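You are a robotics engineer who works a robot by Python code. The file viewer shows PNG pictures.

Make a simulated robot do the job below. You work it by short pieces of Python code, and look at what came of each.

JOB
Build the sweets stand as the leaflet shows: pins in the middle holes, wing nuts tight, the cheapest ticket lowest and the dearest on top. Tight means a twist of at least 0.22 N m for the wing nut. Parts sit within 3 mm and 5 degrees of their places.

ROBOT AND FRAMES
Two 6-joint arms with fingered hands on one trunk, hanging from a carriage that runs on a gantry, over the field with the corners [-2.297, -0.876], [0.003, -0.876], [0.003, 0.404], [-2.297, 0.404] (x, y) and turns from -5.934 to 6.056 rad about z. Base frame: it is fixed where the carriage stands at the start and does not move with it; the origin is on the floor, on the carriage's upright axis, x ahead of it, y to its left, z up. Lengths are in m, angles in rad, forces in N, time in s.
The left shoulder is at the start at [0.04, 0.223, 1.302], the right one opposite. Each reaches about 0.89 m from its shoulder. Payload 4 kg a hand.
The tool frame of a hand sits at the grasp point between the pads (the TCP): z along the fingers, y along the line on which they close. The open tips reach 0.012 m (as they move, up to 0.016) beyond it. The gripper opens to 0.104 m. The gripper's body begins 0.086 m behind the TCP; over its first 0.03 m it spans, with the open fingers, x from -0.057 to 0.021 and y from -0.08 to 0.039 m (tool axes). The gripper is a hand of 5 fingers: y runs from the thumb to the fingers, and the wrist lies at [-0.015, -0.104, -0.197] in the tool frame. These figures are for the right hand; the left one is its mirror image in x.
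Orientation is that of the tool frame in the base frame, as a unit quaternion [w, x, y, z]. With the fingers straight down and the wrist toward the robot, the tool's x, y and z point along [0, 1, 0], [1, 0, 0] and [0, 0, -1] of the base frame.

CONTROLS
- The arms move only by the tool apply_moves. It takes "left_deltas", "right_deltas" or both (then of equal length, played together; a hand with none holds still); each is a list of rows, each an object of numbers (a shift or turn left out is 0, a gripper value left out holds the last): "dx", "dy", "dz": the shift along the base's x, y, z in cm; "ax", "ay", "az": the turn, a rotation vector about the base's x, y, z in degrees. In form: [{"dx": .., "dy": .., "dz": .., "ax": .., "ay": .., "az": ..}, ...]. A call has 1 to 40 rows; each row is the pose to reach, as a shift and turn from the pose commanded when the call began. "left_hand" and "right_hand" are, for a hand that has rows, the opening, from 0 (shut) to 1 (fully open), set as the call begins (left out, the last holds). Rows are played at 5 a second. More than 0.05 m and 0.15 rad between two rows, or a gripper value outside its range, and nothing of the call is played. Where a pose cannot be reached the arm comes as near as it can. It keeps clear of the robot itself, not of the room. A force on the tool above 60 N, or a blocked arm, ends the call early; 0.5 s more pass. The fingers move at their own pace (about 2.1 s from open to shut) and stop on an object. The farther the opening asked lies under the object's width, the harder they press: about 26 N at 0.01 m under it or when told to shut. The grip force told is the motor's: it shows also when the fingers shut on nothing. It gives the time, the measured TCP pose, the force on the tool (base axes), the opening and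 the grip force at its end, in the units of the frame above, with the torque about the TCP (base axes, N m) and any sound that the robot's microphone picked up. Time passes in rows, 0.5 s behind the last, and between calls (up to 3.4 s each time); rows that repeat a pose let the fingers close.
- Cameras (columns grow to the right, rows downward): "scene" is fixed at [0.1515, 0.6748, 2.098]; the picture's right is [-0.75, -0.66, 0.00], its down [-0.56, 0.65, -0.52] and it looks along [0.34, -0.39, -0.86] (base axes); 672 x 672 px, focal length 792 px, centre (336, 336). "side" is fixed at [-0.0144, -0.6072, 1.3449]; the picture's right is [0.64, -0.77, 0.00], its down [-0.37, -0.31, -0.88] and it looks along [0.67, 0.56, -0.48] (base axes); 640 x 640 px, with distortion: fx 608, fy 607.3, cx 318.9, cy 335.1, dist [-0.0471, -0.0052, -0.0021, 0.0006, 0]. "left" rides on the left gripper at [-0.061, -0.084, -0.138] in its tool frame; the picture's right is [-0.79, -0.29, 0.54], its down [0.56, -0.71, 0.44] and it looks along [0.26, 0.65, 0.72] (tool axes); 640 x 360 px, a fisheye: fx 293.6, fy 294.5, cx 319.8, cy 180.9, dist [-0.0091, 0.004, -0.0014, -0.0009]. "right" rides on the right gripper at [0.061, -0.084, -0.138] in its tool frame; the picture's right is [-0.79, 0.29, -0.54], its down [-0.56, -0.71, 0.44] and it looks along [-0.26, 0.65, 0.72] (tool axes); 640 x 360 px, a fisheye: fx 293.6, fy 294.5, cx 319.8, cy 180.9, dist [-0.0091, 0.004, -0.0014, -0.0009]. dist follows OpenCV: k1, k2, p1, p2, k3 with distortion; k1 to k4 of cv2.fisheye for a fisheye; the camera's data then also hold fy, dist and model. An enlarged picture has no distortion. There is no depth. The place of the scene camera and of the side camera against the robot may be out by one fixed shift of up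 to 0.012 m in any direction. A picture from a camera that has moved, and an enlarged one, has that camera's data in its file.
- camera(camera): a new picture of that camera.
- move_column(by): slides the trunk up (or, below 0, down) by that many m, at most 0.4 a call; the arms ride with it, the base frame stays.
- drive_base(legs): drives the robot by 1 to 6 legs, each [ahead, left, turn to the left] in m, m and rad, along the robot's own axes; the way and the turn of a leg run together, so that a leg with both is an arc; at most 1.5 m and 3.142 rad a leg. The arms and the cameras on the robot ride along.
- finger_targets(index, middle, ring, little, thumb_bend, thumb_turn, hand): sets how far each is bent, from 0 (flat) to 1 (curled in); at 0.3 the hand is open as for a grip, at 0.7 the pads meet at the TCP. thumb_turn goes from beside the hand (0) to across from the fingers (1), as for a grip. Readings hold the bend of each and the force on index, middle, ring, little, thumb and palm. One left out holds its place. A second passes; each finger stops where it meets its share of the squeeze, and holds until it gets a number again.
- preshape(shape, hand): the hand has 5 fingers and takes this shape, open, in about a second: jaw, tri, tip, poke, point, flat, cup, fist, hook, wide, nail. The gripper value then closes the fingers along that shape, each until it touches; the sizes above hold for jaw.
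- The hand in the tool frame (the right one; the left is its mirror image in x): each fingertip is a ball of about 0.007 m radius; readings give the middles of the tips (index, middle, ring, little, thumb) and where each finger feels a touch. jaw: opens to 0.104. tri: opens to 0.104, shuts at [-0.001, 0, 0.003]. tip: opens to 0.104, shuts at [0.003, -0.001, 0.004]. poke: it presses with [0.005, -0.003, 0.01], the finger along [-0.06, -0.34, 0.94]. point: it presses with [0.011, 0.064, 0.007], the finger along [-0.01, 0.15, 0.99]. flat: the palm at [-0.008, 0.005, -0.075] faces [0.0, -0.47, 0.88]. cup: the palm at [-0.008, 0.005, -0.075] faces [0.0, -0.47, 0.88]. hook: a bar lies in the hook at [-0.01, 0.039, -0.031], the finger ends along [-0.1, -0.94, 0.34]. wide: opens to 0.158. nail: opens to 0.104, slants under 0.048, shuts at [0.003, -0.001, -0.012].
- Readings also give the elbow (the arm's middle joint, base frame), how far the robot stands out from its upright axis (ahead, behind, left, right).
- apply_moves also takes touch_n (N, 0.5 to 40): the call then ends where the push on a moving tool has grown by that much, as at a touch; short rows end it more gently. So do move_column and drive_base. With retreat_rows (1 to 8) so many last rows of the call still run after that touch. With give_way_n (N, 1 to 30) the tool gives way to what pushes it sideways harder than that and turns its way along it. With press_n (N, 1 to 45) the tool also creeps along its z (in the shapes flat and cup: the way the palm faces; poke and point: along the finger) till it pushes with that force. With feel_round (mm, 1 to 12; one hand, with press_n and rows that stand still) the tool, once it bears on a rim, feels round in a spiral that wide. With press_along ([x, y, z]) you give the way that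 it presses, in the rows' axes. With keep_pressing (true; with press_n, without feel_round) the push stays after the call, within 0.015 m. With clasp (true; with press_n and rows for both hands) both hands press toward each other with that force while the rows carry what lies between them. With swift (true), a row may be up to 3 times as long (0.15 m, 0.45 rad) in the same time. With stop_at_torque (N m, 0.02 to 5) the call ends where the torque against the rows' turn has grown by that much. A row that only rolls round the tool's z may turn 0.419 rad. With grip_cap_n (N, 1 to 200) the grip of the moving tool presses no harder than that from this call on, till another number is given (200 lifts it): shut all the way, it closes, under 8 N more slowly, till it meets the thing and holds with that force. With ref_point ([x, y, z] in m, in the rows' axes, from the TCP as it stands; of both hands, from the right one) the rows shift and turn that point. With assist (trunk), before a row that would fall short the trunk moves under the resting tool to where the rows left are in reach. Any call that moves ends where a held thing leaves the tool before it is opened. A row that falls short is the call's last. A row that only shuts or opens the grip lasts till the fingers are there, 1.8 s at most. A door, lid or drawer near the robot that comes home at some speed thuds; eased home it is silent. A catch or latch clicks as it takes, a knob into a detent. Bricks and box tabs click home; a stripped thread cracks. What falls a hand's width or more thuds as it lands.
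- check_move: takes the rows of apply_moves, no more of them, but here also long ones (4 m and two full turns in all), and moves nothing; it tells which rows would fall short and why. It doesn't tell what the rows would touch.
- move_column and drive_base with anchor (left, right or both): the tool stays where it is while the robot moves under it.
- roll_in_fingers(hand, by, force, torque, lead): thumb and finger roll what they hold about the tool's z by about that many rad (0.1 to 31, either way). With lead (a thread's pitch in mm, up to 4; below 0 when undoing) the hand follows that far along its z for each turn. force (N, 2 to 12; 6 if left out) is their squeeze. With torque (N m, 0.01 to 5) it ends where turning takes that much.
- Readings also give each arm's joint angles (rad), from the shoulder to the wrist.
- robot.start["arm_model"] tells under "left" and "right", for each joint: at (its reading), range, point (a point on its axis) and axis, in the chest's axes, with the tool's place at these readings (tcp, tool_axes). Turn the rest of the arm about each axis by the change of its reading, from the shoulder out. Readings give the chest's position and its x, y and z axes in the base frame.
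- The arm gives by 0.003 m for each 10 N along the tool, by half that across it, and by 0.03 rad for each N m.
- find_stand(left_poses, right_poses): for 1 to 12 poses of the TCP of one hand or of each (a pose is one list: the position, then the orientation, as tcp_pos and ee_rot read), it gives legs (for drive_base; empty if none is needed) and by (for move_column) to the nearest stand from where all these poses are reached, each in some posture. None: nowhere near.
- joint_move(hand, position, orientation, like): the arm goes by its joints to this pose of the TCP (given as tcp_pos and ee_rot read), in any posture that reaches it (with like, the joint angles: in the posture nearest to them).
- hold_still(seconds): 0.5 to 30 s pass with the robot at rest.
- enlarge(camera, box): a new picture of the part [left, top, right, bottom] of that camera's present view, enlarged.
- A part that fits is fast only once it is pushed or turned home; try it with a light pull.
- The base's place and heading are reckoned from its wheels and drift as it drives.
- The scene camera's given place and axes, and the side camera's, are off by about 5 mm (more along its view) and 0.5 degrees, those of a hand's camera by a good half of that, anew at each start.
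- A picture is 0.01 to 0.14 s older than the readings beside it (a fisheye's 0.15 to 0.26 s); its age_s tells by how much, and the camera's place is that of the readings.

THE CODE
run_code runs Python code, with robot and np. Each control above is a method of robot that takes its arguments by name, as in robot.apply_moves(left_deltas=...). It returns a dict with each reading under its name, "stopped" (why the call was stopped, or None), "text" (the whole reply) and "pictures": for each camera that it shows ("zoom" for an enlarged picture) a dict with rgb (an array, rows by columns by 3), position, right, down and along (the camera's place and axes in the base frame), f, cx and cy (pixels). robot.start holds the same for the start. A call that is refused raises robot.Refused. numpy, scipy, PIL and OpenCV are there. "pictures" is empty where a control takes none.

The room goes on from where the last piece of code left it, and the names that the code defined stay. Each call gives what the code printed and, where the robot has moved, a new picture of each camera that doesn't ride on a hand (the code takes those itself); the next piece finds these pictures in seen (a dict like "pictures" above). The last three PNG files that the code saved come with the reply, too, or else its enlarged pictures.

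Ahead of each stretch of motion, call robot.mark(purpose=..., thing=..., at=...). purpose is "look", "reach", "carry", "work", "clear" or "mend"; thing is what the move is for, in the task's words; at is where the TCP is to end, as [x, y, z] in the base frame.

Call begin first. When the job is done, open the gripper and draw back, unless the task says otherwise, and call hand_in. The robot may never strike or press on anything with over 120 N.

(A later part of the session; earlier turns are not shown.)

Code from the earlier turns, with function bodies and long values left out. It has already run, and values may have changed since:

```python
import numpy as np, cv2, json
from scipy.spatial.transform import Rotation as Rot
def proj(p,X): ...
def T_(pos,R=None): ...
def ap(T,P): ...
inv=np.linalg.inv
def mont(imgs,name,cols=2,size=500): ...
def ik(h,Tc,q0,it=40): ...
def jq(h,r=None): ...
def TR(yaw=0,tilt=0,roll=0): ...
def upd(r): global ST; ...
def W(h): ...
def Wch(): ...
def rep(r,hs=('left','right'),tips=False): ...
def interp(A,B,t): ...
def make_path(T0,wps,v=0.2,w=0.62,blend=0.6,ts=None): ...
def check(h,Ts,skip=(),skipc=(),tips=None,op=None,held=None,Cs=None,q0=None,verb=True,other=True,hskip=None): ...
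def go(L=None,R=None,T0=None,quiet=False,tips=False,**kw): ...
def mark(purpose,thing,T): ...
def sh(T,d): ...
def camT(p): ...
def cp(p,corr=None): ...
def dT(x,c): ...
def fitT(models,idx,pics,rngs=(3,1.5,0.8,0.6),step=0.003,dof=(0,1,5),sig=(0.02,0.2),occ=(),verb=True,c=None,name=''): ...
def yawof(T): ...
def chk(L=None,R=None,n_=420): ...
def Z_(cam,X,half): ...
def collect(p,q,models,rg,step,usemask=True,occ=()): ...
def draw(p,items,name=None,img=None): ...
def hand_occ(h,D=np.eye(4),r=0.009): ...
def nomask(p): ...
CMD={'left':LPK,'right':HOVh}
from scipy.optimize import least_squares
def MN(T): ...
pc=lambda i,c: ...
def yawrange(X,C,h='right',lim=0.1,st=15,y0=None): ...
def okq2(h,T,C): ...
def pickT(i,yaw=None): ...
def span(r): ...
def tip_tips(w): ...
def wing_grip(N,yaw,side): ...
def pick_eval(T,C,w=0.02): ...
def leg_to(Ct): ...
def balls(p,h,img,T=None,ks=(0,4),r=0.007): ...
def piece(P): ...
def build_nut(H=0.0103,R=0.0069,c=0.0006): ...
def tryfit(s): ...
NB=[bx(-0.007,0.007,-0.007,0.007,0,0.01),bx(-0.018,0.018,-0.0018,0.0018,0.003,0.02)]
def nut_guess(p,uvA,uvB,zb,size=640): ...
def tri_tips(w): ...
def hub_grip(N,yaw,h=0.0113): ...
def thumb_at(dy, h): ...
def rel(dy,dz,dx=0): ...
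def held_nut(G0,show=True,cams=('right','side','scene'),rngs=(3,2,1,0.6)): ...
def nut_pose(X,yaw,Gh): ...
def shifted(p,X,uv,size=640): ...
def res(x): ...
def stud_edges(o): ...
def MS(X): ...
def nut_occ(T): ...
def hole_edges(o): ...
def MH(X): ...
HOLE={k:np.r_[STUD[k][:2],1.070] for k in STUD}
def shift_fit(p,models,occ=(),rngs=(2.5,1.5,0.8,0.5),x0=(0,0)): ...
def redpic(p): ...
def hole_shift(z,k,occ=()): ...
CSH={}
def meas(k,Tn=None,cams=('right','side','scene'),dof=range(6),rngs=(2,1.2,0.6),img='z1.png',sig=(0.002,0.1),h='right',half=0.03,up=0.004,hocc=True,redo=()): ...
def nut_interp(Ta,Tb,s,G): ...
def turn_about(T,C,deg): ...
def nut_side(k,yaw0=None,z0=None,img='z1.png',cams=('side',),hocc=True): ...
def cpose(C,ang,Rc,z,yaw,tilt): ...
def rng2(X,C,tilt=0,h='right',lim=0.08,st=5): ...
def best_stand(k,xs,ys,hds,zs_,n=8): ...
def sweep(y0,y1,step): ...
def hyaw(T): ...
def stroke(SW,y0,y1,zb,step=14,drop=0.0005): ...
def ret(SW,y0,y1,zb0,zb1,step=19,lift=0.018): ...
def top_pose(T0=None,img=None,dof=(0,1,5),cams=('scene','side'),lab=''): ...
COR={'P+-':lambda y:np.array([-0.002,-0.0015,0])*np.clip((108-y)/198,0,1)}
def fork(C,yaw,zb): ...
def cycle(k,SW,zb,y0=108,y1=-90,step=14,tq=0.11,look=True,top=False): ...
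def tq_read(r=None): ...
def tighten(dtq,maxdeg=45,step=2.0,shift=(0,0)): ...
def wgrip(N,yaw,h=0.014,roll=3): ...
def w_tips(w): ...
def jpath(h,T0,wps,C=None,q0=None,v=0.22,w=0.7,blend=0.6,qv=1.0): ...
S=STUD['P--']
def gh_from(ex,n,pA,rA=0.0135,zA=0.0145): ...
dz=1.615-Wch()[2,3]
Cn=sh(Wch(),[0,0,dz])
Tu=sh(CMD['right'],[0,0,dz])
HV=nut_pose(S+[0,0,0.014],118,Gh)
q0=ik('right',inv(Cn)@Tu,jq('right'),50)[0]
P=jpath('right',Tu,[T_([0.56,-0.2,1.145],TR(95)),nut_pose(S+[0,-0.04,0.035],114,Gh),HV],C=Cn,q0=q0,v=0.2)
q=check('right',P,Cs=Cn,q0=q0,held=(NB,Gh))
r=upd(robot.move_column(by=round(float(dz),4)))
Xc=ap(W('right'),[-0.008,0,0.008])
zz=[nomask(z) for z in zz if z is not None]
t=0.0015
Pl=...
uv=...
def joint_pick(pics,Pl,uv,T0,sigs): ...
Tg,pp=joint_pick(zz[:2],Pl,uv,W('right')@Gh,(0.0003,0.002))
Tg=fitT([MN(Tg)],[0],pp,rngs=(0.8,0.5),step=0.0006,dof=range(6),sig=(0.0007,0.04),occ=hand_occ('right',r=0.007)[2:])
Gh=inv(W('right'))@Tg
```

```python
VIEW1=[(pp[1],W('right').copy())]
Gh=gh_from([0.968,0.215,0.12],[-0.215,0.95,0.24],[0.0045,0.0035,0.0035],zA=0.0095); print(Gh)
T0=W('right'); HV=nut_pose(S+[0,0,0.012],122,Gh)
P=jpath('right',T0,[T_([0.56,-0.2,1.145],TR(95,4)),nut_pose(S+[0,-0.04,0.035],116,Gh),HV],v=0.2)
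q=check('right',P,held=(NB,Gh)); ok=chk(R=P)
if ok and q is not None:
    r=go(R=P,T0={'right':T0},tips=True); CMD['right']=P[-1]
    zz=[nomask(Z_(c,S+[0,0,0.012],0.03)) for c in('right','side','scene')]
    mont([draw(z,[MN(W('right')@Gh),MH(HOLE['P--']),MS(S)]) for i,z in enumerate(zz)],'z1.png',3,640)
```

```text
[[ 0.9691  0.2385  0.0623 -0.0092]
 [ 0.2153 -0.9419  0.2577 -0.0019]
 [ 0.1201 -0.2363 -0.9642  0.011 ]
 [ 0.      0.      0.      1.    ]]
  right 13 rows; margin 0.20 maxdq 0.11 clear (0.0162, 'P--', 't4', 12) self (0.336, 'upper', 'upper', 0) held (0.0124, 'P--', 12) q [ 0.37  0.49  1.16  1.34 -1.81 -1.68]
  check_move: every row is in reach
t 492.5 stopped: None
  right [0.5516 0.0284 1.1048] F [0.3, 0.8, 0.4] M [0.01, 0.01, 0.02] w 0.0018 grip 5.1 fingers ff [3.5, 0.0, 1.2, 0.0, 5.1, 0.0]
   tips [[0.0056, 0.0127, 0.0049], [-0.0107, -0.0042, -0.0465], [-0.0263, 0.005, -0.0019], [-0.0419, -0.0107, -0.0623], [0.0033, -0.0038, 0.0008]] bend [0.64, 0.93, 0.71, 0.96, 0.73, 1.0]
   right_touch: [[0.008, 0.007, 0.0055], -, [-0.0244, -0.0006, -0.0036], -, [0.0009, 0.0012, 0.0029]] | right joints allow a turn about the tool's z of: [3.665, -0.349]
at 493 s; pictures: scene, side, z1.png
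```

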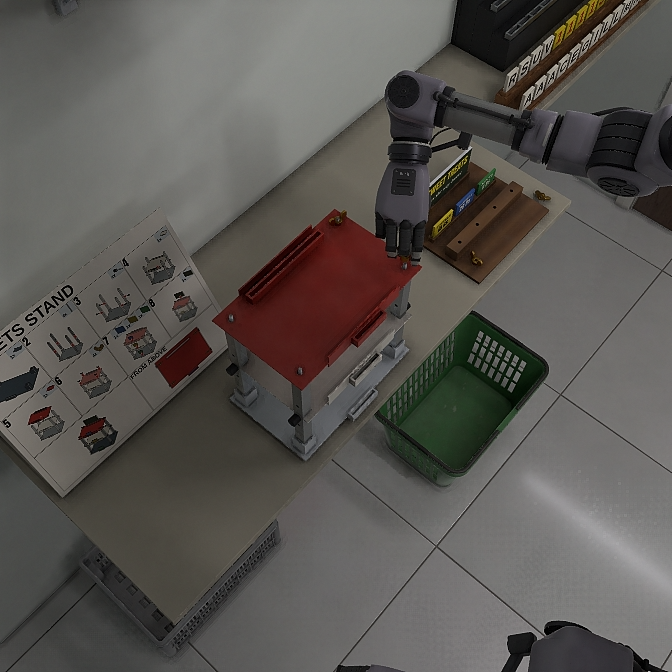

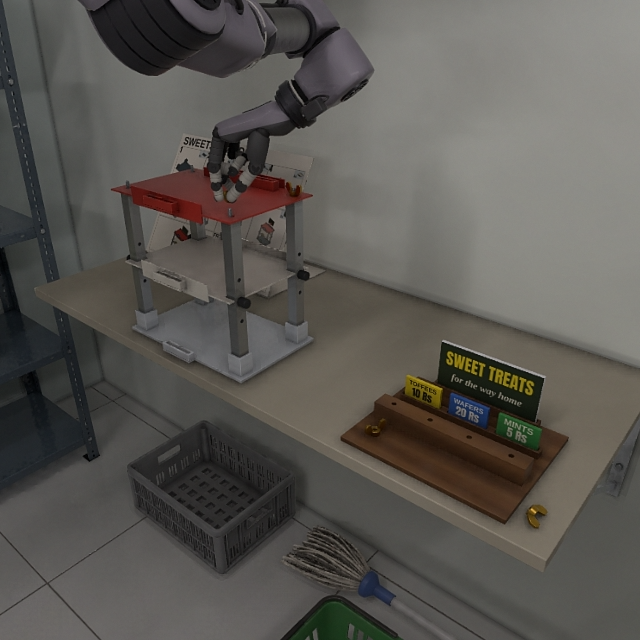

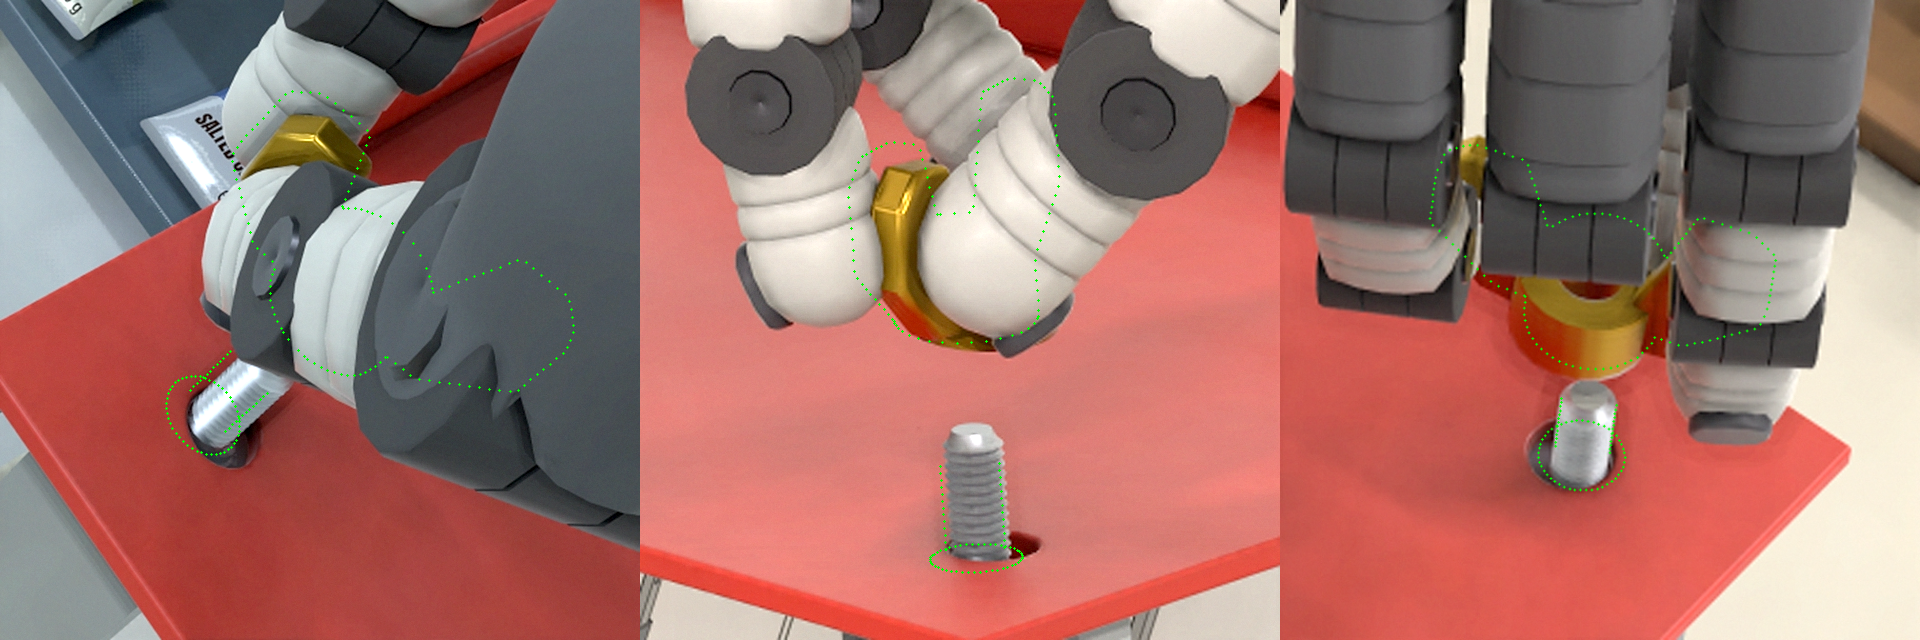

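```python
def goldpic(p):
    f=cv2.GaussianBlur(p['rgb'].astype(float),(0,0),1.0); g=np.clip(((f[...,1]-f[...,2])/(f[...,0]+10)-0.13)/0.12,0,1)
    q={k_:v for k_,v in p.items() if not k_.startswith('_')}; q['rgb']=np.repeat((cv2.GaussianBlur(g,(0,0),1.0)*255).astype(np.uint8)[...,None],3,-1); return nomask(q)
def fitM(T0,views,rngs=(2,1.2,0.7,0.5),sig=(0.002,0.1),dof=range(6)):
    """views: (pic, map from the nut's present pose to its pose in that picture, sigma of the picture's shift, occluders)"""
    n=len(views); x=np.zeros(6+3*n); G_=[goldpic(v[0]) for v in views]; Q=[cp(v[0]) for v in views]; S_=np.r_[[sig[0] if i in dof else 1e-6 for i in range(3)],[sig[1] if i in dof else 1e-6 for i in range(3,6)],np.repeat([v[2] for v in views],3)]
    pose=lambda x,i: sh(views[i][1]@dT(x[:6],T0[:3,3])@T0,x[6+3*i:9+3*i])
    for rg in rngs:
        D=[collect(G_[i],Q[i],[MN(pose(x,i))],rg,0.0006,occ=views[i][3]) for i in range(n)]
        f=lambda x:np.concatenate([((proj(Q[i],ap(pose(x,i),P))-e)*nn).sum(1)/k/0.25 for i in range(n) for _,P,e,nn,k in D[i]]+[x/S_])
        s=least_squares(f,x,loss='cauchy',f_scale=max(1,rg),x_scale=np.r_[[.001]*3,[.01]*3,[.001]*3*n],max_nfev=30); x=s.x
    print('  fitM d',np.round(x[:3]*1000,1),np.round(np.degrees(x[3:6]),1),'shifts',np.round(x[6:]*1000,1),'n',[sum(len(a_[1]) for a_ in d) for d in D])
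    return dT(x[:6],T0[:3,3])@T0,[draw(views[i][0],[MN(pose(x,i))]) for i in range(n)],G_
ps,d1=shifted(zz[1],S,(331,429)); pc,d2=shifted(zz[2],S,(307,391)); print(d1,d2)
Tg=sh(W('right')@Gh,[0.0005,-0.001,-0.001]); I4=np.eye(4); Wn=W('right')
views=[(zz[0],I4,0.002,hand_occ('right',r=0.007)[2:]),(ps,I4,1e-4,()),(pc,I4,1e-4,()),(VIEW1[0][0],VIEW1[0][1]@inv(Wn),0.003,())]
Tn,ims,G_=fitM(Tg,views); print(Tn); print('nut-stud',np.round((Tn[:3,3]-S)*1000,2))
mont(ims+[g['rgb'] for g in G_],'z1.png',4,480)
```

```text
[-0.0006 -0.     -0.0013] [-0.0002 -0.0003  0.0001]
  fitM d [-0.8 -1.3 -0.3] [ 4.  -0.6 -0.8] shifts [ 2.4  2.7  1.  -0.  -0.  -0.  -0.  -0.  -0.   0.4 -0.1  3.4] n [13, 14, 14, 54]
[[-0.9476  0.3191 -0.0169  0.5579]
 [-0.3174 -0.946  -0.0654  0.0316]
 [-0.0368 -0.0566  0.9977  1.0918]
 [ 0.      0.      0.      1.    ]]
nut-stud [ 0.72 -2.28 10.34]
at 493 s; pictures: z1.png
```

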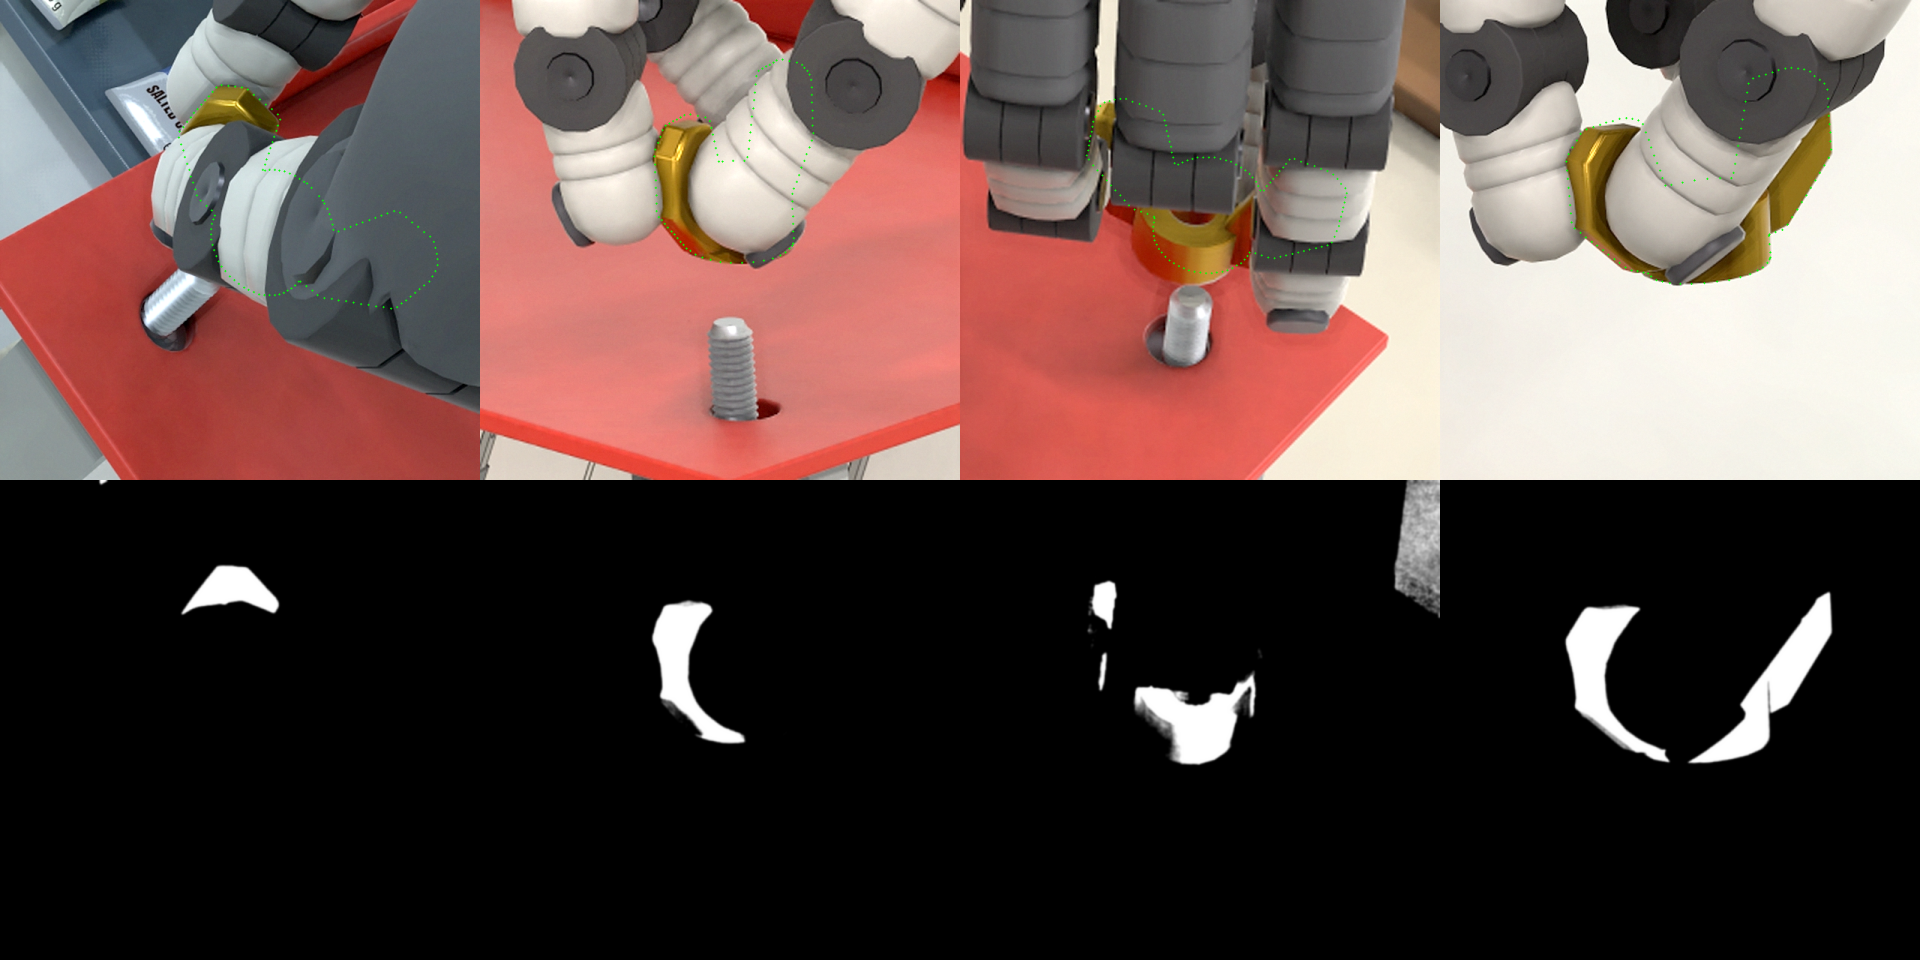

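```python
def pickM(T0,views,Pl,uv,sig=(0.003,0.15)):
    n=len(views); S_=np.r_[[sig[0]]*3,[sig[1]]*3,np.repeat([v[2] for v in views],3)]; Q=[cp(v[0]) for v in views]
    pose=lambda x,i: sh(views[i][1]@dT(x[:6],T0[:3,3])@T0,x[6+3*i:9+3*i])
    f=lambda x:np.concatenate([np.nan_to_num((proj(Q[i],ap(pose(x,i),np.array(Pl[i])))*640/views[i][0]['rgb'].shape[0]-np.array(uv[i],float))/3).ravel() for i in range(n)]+[x/S_])
    s=least_squares(f,np.zeros(6+3*n),x_scale=np.r_[[.001]*3,[.01]*3,[.001]*3*n]); x=s.x
    print('  res',np.round(s.fun[:-6-3*n],1),'shifts',np.round(x[6:]*1000,1))
    return dT(x[:6],T0[:3,3])@T0,[draw(views[i][0],[MN(pose(x,i))]) for i in range(n)]
Pl4=[Pl[0],[[0.0178,-t,0.0175],[0.0151,-t,0.02],[0.0178,-t,0.0094],[0.0093,t,0.02],[0,0,0]],[[0,0,0],[0,0,0.0091]],list(Pl[1])+[[0,0,0]]]
uv4=[[[243,176],[288,115],[332,118],[370,160],[371,178]],[[233,212],[245,167],[245,300],[309,170],[np.nan,330]],[[297,326],[309,279]],list(uv[1])+[[356,357]]]
Tn,ims=pickM(Tg,views,Pl4,uv4); print(Tn); print('nut-stud',np.round((Tn[:3,3]-S)*1000,2))
mont(ims,'z1.png',4,480)
```

```text
res [ 1.9 -2.9  0.7  1.4 -2.   1.2  1.7 -0.  -2.3  0.3  0.6 -0.1  0.4  3.5 -1.2 -1.6 -1.9 -2.3  0.   1.7 -0.1 -0.4 -0.5 -2.5  1.  -1.   0.1  1.2 -0.9 -2.2  0.
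  0.7 -1.3 -0.5 -1.2  0.9  2.2  0.9] shifts [ 1.1 -0.3  2.9  0.1 -0.   0.  -0.1  0.  -0.1  0.5  1.   4. ]
[[-0.9401  0.3396 -0.0287  0.5598]
 [-0.3388 -0.9404 -0.0299  0.0334]
 [-0.0371 -0.0184  0.9991  1.0902]
 [ 0.      0.      0.      1.    ]]
nut-stud [ 2.67 -0.48  8.75]
at 493 s; pictures: z1.png
```

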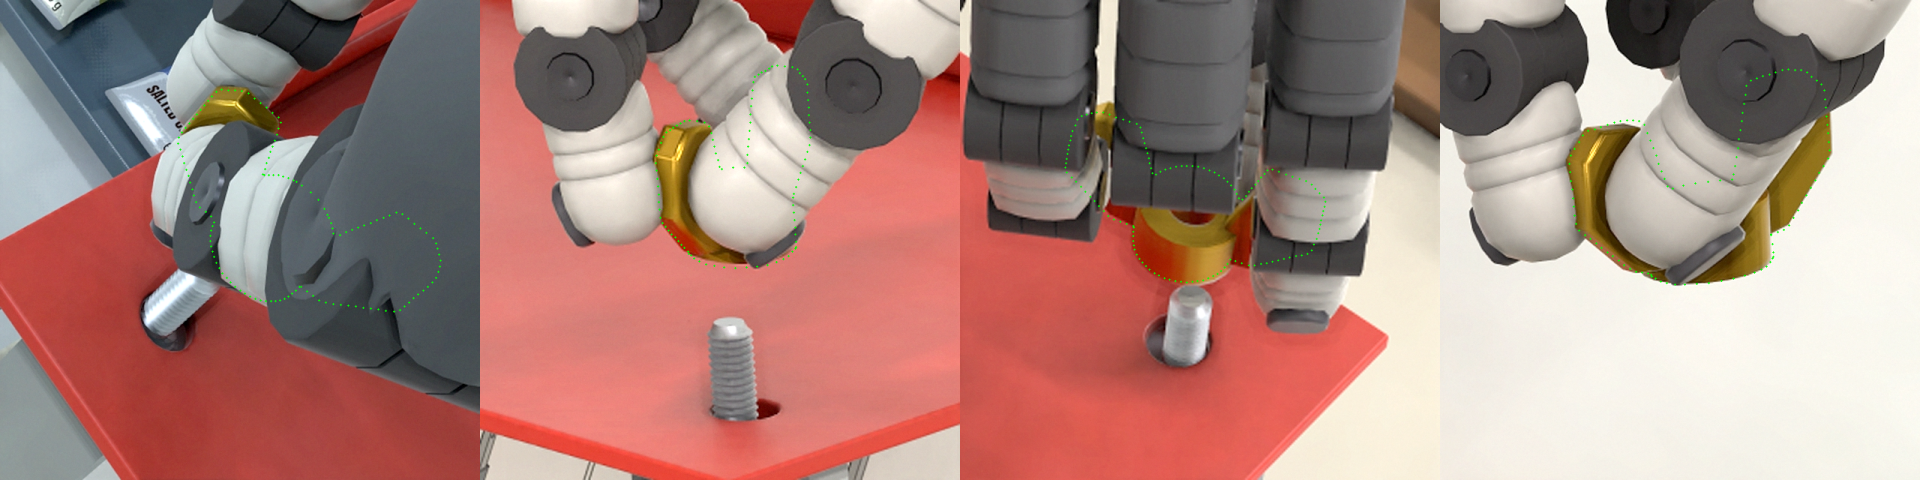

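```python
ax=np.array([-0.05,-0.03,1]); ax/=np.linalg.norm(ax); v=np.cross(Tn[:3,2],ax); Tn=T_(Tn[:3,3],Rot.from_rotvec(v).as_matrix()@Tn[:3,:3])
T0=CMD['right']; Gc=inv(T0)@Tn     # nut in the commanded tool frame, true coordinates
Tl=nut_pose(S+[0,0,0.002],122,Gc)
P=[nut_interp(T0,Tl,s_,Gc) for s_ in(0.3,0.7,1)]+[sh(Tl,[0,0,-0.001*i]) for i in range(1,7)]
check('right',P,skip=('P--',))
mark('carry','wing nut',P[-1])
r=go(R=P,T0=CMD,touch_n=1.5,tips=True); CMD['right']=P[-1] if r['stopped'] is None else W('right')
zz=[nomask(Z_(c,S+[0,0,0.003],0.03)) for c in('right','side','scene')]
for z,d in zip(zz[1:],(d1,d2)): Tc=camT(cp(z)); Tc[:3,3]+=d; z['Tw']=Tc
mont([draw(z,[MN(CMD['right']@Gc),MS(S)]) for i,z in enumerate(zz)],'z1.png',3,640)
```

```text
right 9 rows; margin 0.16 maxdq 0.03 clear (0.0143, 'red', 't4', 8) self (0.336, 'upper', 'upper', 0) held (9,) q [ 0.42  0.45  1.05  1.28 -1.84 -1.7 ]
t 495.0 stopped: stopped in row 9 (right hand): the force on the tool changed by as much as was asked; the commanded pose now lies on the row's line, as far along as the tool got
  right [0.5484 0.0284 1.0952] F [-0.3, -0.1, 0.0] M [-0.03, 0.0, 0.02] w 0.0017 grip 5.8 fingers ff [3.8, 0.1, 1.4, 0.0, 5.5, 0.1]
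   tips [[0.0056, 0.0127, 0.0049], [-0.0107, -0.0042, -0.0465], [-0.0263, 0.005, -0.0019], [-0.0419, -0.0107, -0.0623], [0.0033, -0.0038, 0.0008]] bend [0.64, 0.93, 0.71, 0.96, 0.73, 1.0]
   right_touch: [[0.0076, 0.0074, 0.005], -, [-0.0255, -0.0015, -0.0033], -, [0.0009, 0.0009, 0.0016]] | right joints allow a turn about the tool's z of: [3.665, -0.175] | stopped in row 9 (right hand): the force on the tool changed by as much as was asked; the commanded pose now lies on the row's line, as far along as the tool got
at 495 s; pictures: scene, side, z1.png
```

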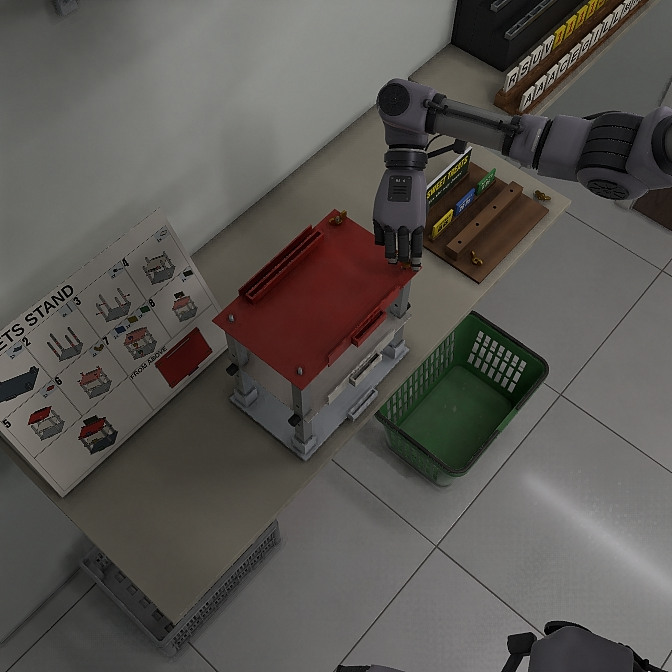

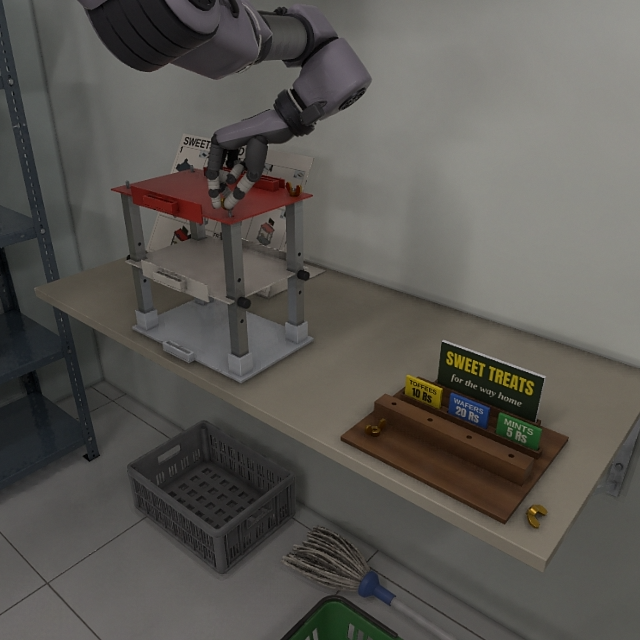

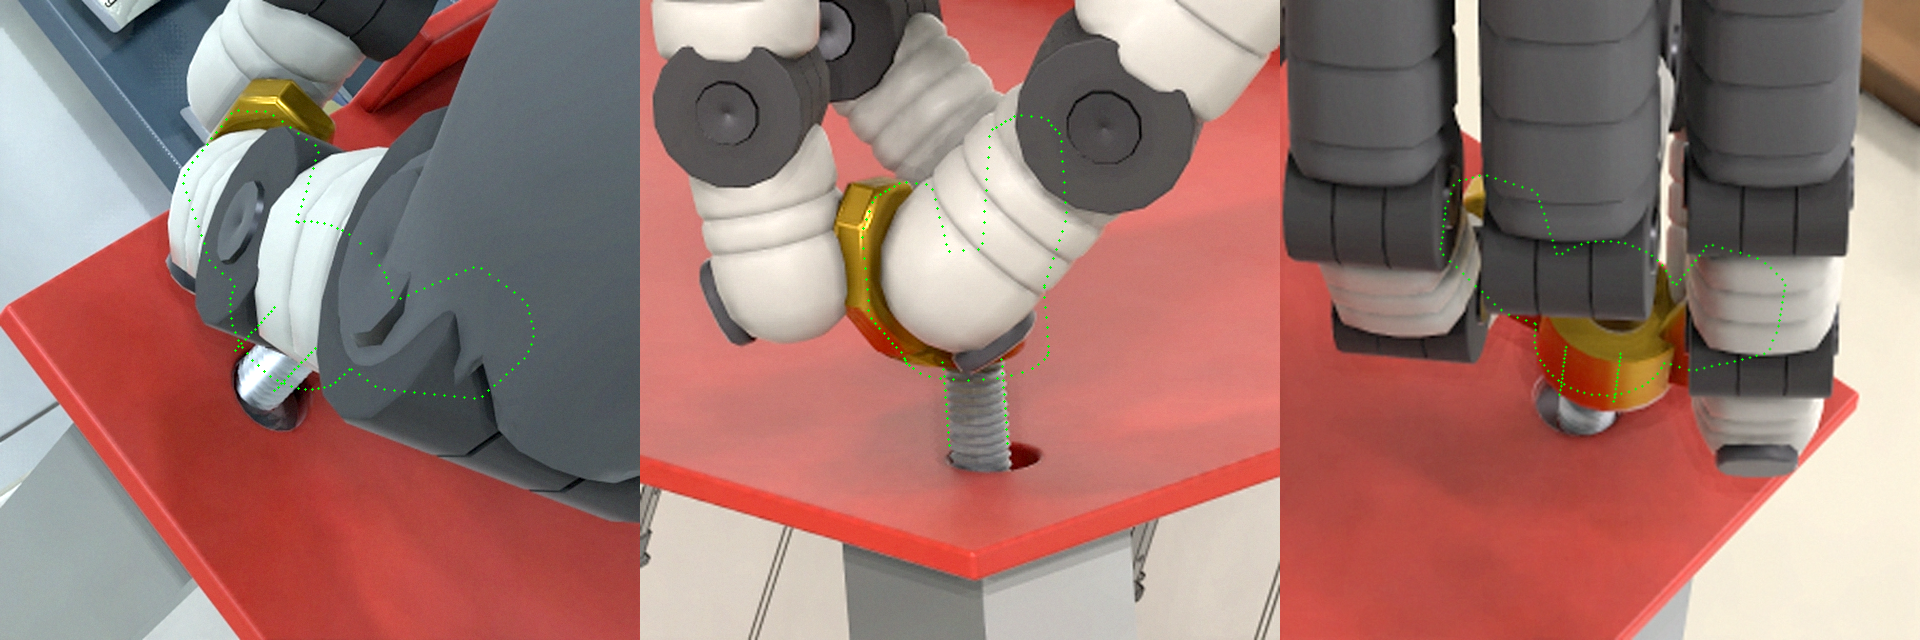

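```python
T0=W('right'); Tl=sh(T0,[0.0019,-0.0011,0])
P=[interp(T0,Tl,0.6),Tl]+[sh(Tl,[0,0,-0.0008*i]) for i in range(1,13)]
r=go(R=P,T0={'right':T0},touch_n=2.0,tips=True); CMD['right']=P[-1] if r['stopped'] is None else W('right')
zz=[nomask(Z_(c,S+[0,0,0.0],0.03)) for c in('right','side','scene')]
for z,d in zip(zz[1:],(d1,d2)): Tc=camT(cp(z)); Tc[:3,3]+=d; z['Tw']=Tc
mont([draw(z,[MS(S)]) for i,z in enumerate(zz)],'z1.png',3,640)
```

```text
t 498.1 stopped: None
  right [0.5505 0.0286 1.0866] F [1.0, 0.4, 1.7] M [-0.01, 0.04, 0.01] w 0.0015 grip 6.2 fingers ff [4.1, 0.1, 1.6, 0.1, 6.5, 0.1]
   tips [[0.0056, 0.0127, 0.0049], [-0.0107, -0.0042, -0.0465], [-0.0263, 0.005, -0.0019], [-0.0419, -0.0107, -0.0623], [0.0043, -0.0035, 0.0012]] bend [0.64, 0.93, 0.71, 0.96, 0.73, 1.0]
   right_touch: [[0.0083, 0.0087, 0.0041], -, [-0.0252, -0.001, -0.0029], -, [0.0001, 0.0006, 0.0031]] | right joints allow a turn about the tool's z of: [3.665, -0.698]
at 498 s; pictures: scene, side, z1.png
```

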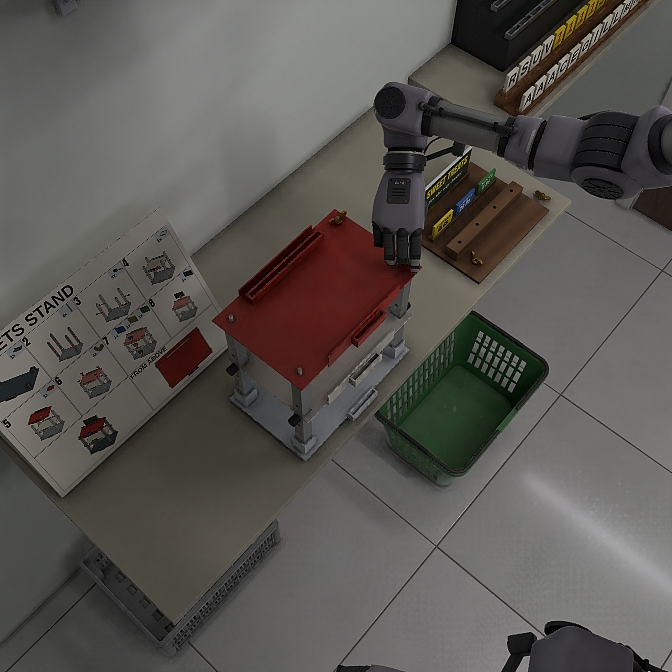

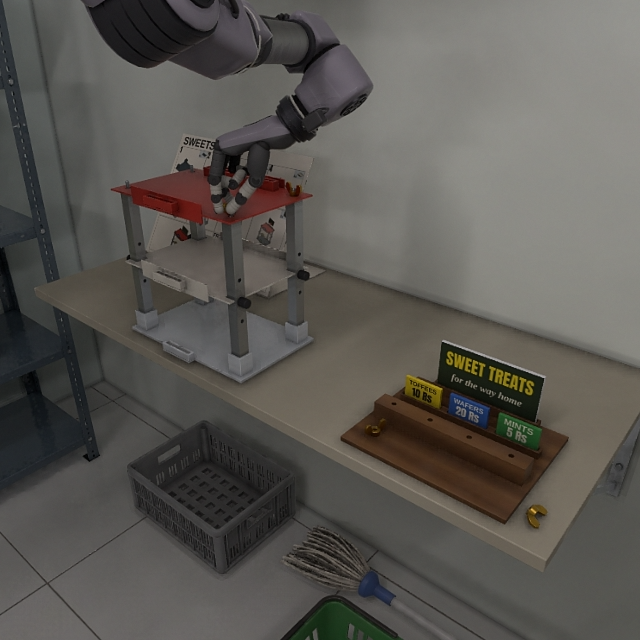

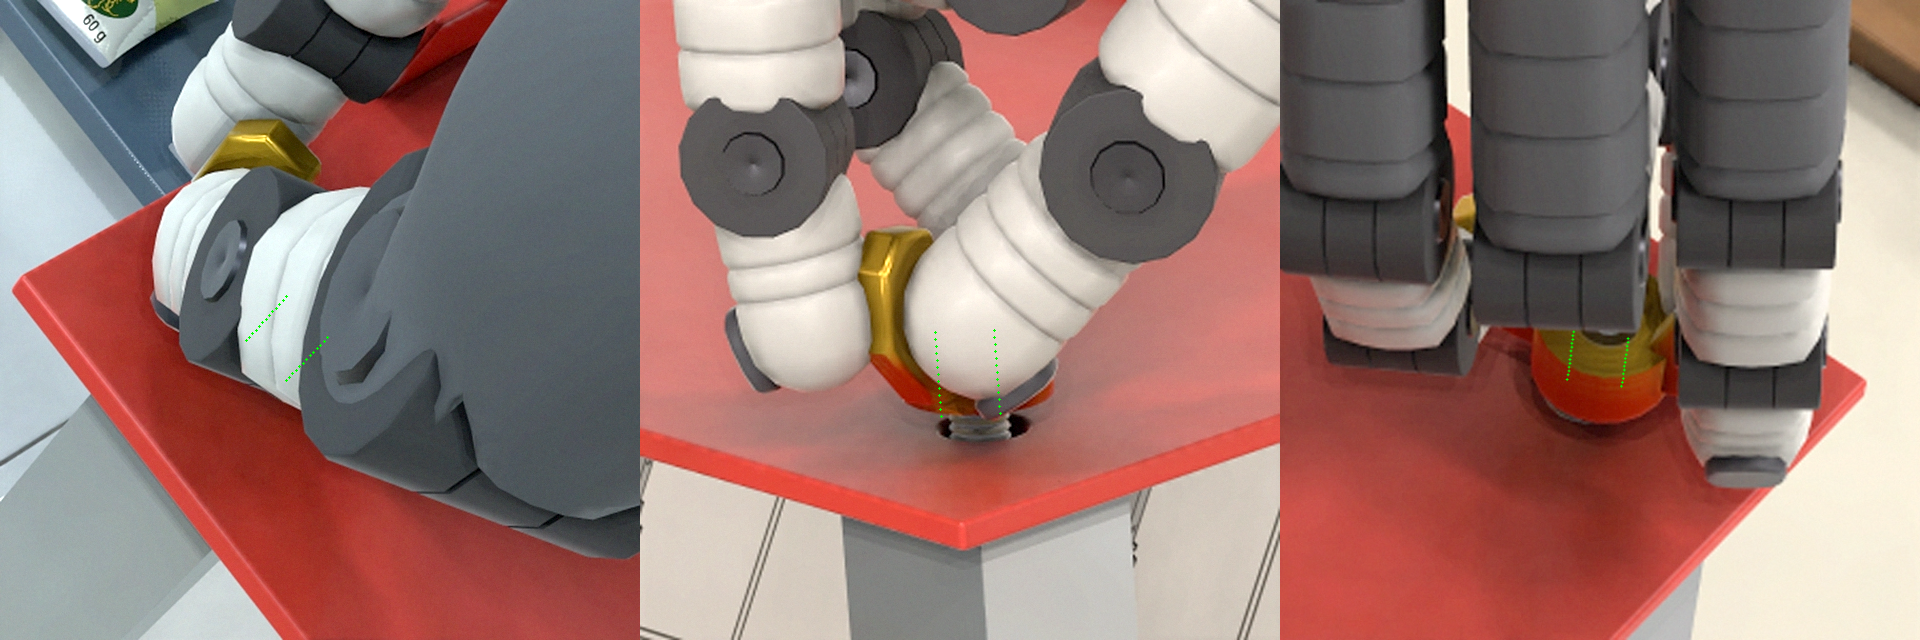

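```python
T0=CMD['right']; Cx=ap(W('right'),[-0.0092,-0.0019,0.011]); print(Cx, T0[:3,3]-W('right')[:3,3])
Cx=np.array([0.5570,0.0342,1.075])+(T0[:3,3]-W('right')[:3,3])
angs=sweep(0,-122,8.4)
P=[turn_about(T0,Cx,x) for x in angs]; q=check('right',P,skip=('P--',)); ok=chk(R=P)
mark('work','wing nut',P[-1])
r=go(R=P,T0=CMD,press_n=2.0,press_along=[0,0,-1],stop_at_torque=0.15,tips=True); CMD['right']=W('right'); print(hyaw(W('right')))
zz=[nomask(Z_(c,S+[0,0,0.0],0.03)) for c in('right','side','scene')]
for z,d in zip(zz[1:],(d1,d2)): Tc=camT(cp(z)); Tc[:3,3]+=d; z['Tw']=Tc
mont([draw(z,[MS(S)]) for i,z in enumerate(zz)],'z1.png',3,640)
```

```text
[0.5565 0.0336 1.0745] [-0.0002 -0.0013 -0.001 ]
  right 16 rows; margin 0.23 maxdq 0.24 clear (0.0067, 'red', 't4', 0) self (0.336, 'upper', 'upper', 0) held (9,) q [-0.24  0.06  1.72 -0.46 -0.68  0.82]
  check_move: every row is in reach
t 502.5 stopped: None
  right [0.5561 0.0425 1.0863] F [-0.2, 0.4, 2.2] M [-0.01, -0.05, 0.04] w 0.0013 grip 6.8 fingers ff [3.4, 0.1, 2.1, 0.1, 6.8, 0.1]
   tips [[0.0056, 0.0127, 0.0049], [-0.0107, -0.0042, -0.0465], [-0.0255, 0.0049, -0.0017], [-0.0419, -0.0107, -0.0623], [0.0043, -0.0035, 0.0012]] bend [0.64, 0.93, 0.71, 0.96, 0.74, 1.0]
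   right_touch: [[0.0082, 0.0067, 0.0038], -, [-0.0249, 0.0007, -0.0035], -, [0.0009, 0.0004, 0.002]] | right joints allow a turn about the tool's z of: [2.443, -3.142]
1.4857708022664156
at 503 s; pictures: scene, side, z1.png
```

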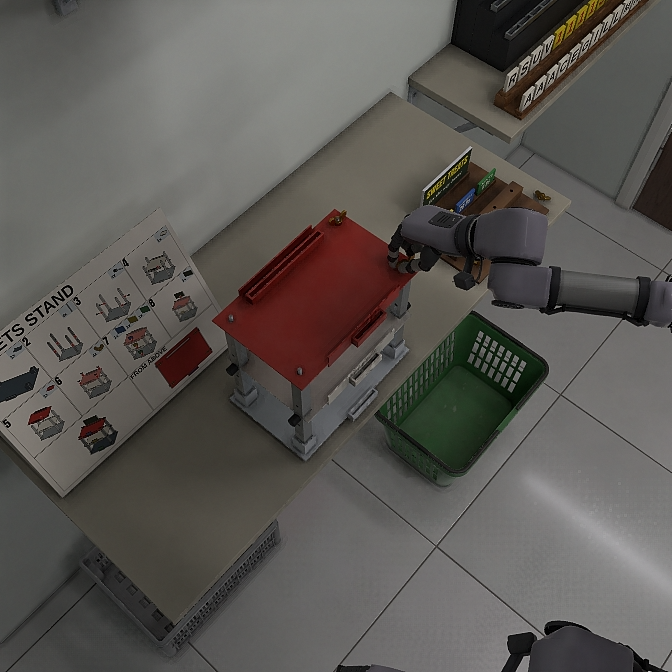

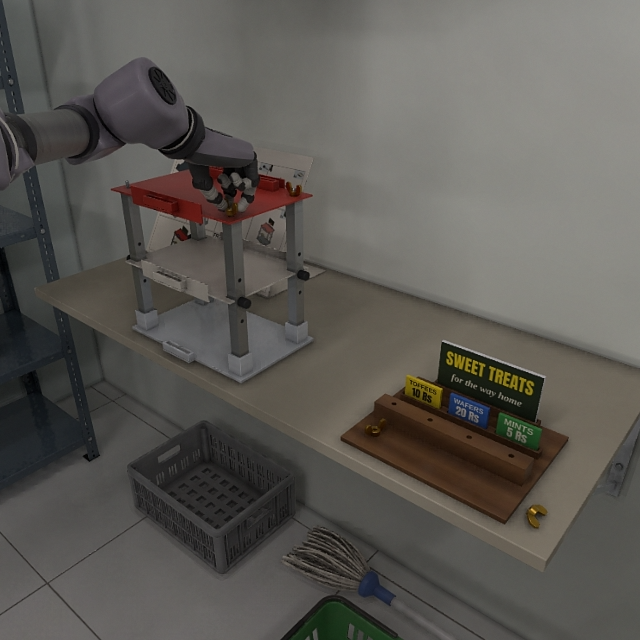

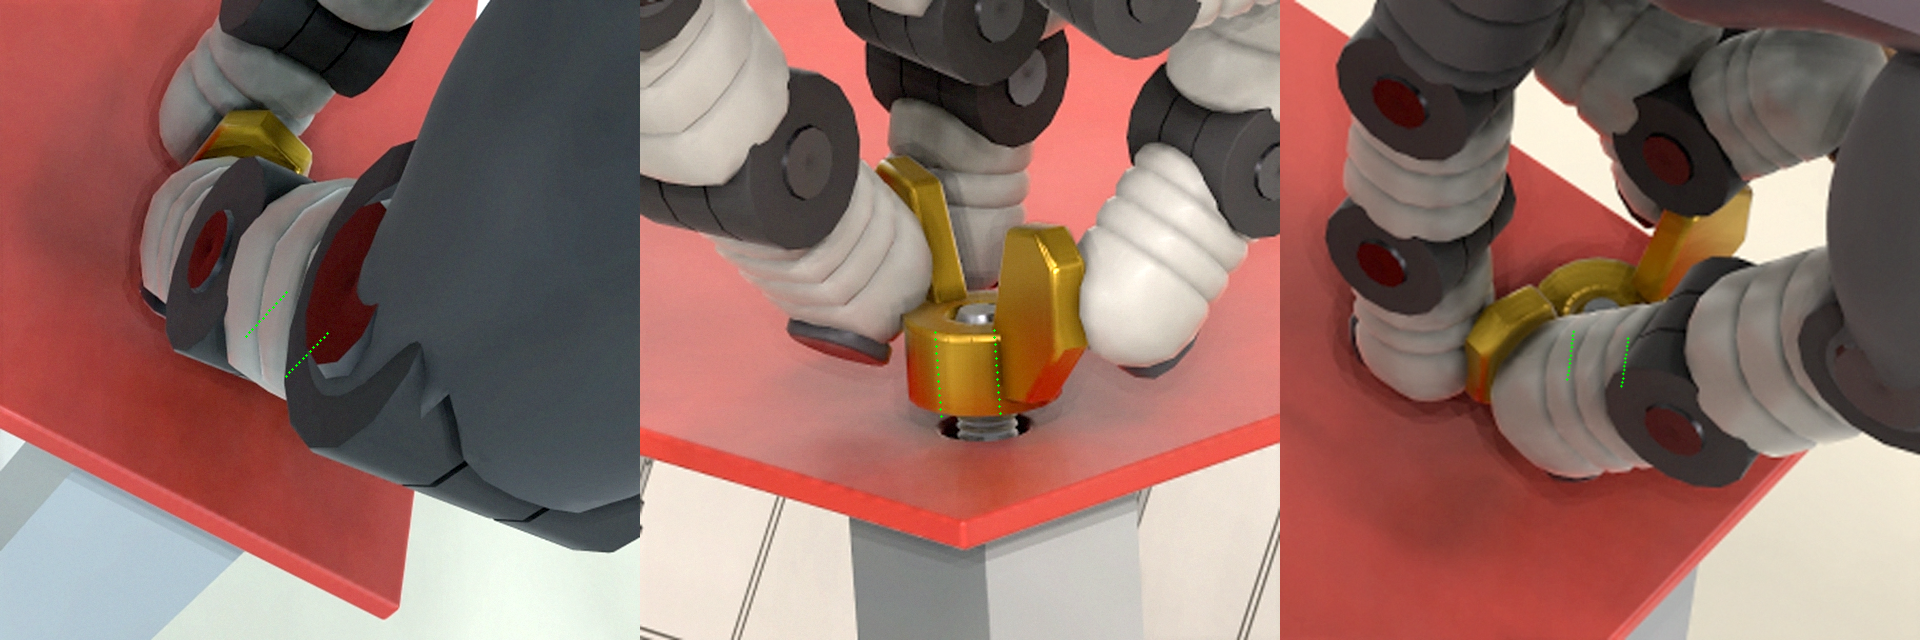

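```python
mark('work','wing nut',T_(S+[0,0,0.03]))
r=upd(robot.finger_targets(hand='right',index=0.64,ring=0.62,thumb_bend=0.635)); rep(r,['right'],True)
KC='P--'; COR['P--']=lambda y:np.zeros(3); SW=S.copy(); zb=1.0733+0.0145
T0=W('right'); A0=fork(SW,118,zb+0.018)
P=make_path(T0,[(sh(T0,[0,0,0.022]),0.05),fork(SW,45,zb+0.021),A0],v=0.1,w=0.73,blend=0.4)
q=check('right',P,skip=('P--',),tips=w_tips(0.018)); chk(R=P)
check('right',[fork(SW,y,zb-0.004) for y in np.arange(118,-96,-10)],q0=q,skip=('P--',),tips=tip_tips(0.016))
go(R=P,T0={'right':T0},tips=True); CMD['right']=P[-1]
CSH['side','P--']=np.array([-0.0006,0,-0.0010]); CSH['scene','P--']=d2
Tn=nut_side('P--',cams=('side','scene'),img='z2.png')
zz=[nomask(Z_(c,S+[0,0,0.01],0.04)) for c in('right','side','scene')]
Nw=fitT([MN(Tn)],[0],[zz[0]],rngs=(4,3,2,1,0.6),step=0.001,dof=(0,1,5),sig=(0.002,0.1),occ=hand_occ('right')); print(Nw[:3,3]-Tn[:3,3],yawof(Nw)); print((inv(W('right'))@Nw)[:3,3])
mont([balls(z,'right',draw(z,[MN(Nw if i==0 else Tn)])) for i,z in enumerate(zz)],'z1.png',3,640)
```

```text
t 503.8 stopped: None
  right [0.5575 0.041  1.0858] F [1.3, 0.1, 4.5] M [-0.01, 0.09, -0.01] w 0.0185 grip 2.1 fingers ff [0.0, 0.1, 0.1, 0.1, 4.2, 0.1]
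   tips [[0.0074, 0.0161, 0.0034], [-0.0107, -0.0042, -0.0465], [-0.0274, 0.017, -0.0001], [-0.0419, -0.0107, -0.0623], [0.0017, -0.0177, 0.0044]] bend [0.63, 0.93, 0.63, 0.96, 0.64, 1.0]
   right_touch: [-, -, -, -, [-0.0033, -0.0199, 0.012]]
  right 19 rows; margin 0.29 maxdq 0.18 clear (0.0042, 'red', 't4', 0) self (0.336, 'upper', 'upper', 0) held (9,) q [ 0.26  0.44  1.46  1.08 -1.72 -1.5 ]
  check_move: every row is in reach
  right 22 rows; margin 0.15 maxdq 0.19 clear (0.0064, 'red', 't0', 0) self (0.3336, 'elbow', 'wh', 19) held (9,) q [ 0.3  -0.07  1.22 -0.62 -1.86  2.06]
t 508.1 stopped: None
  right [0.5581 0.0385 1.1079] F [0.9, -0.6, -0.2] M [0.03, -0.01, 0.01] w 0.0185 grip 0.0 fingers ff [0.1, 0.0, 0.1, 0.0, 0.0, 0.1]
   tips [[0.007, 0.0144, 0.0041], [-0.0107, -0.0042, -0.0465], [-0.0268, 0.0184, 0.0006], [-0.0419, -0.0107, -0.0623], [0.0012, -0.0179, 0.003]] bend [0.63, 0.93, 0.61, 0.96, 0.63, 1.0]
   right joints allow a turn about the tool's z of: [3.84, -0.349]
  nut P-- n 61 off [ 0.9 -0.9] gap 2.78 yaw 78.0
  fit  d mm [0.08 2.72 0.  ] deg [ 0.    0.   -0.53] n [64] med 0.06 in 0.99
[0.0001 0.0027 0.    ] 77.49203104747922
[ 0.0016 -0.0025  0.0351]
at 508 s; pictures: scene, side, z2.png, z1.png
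```

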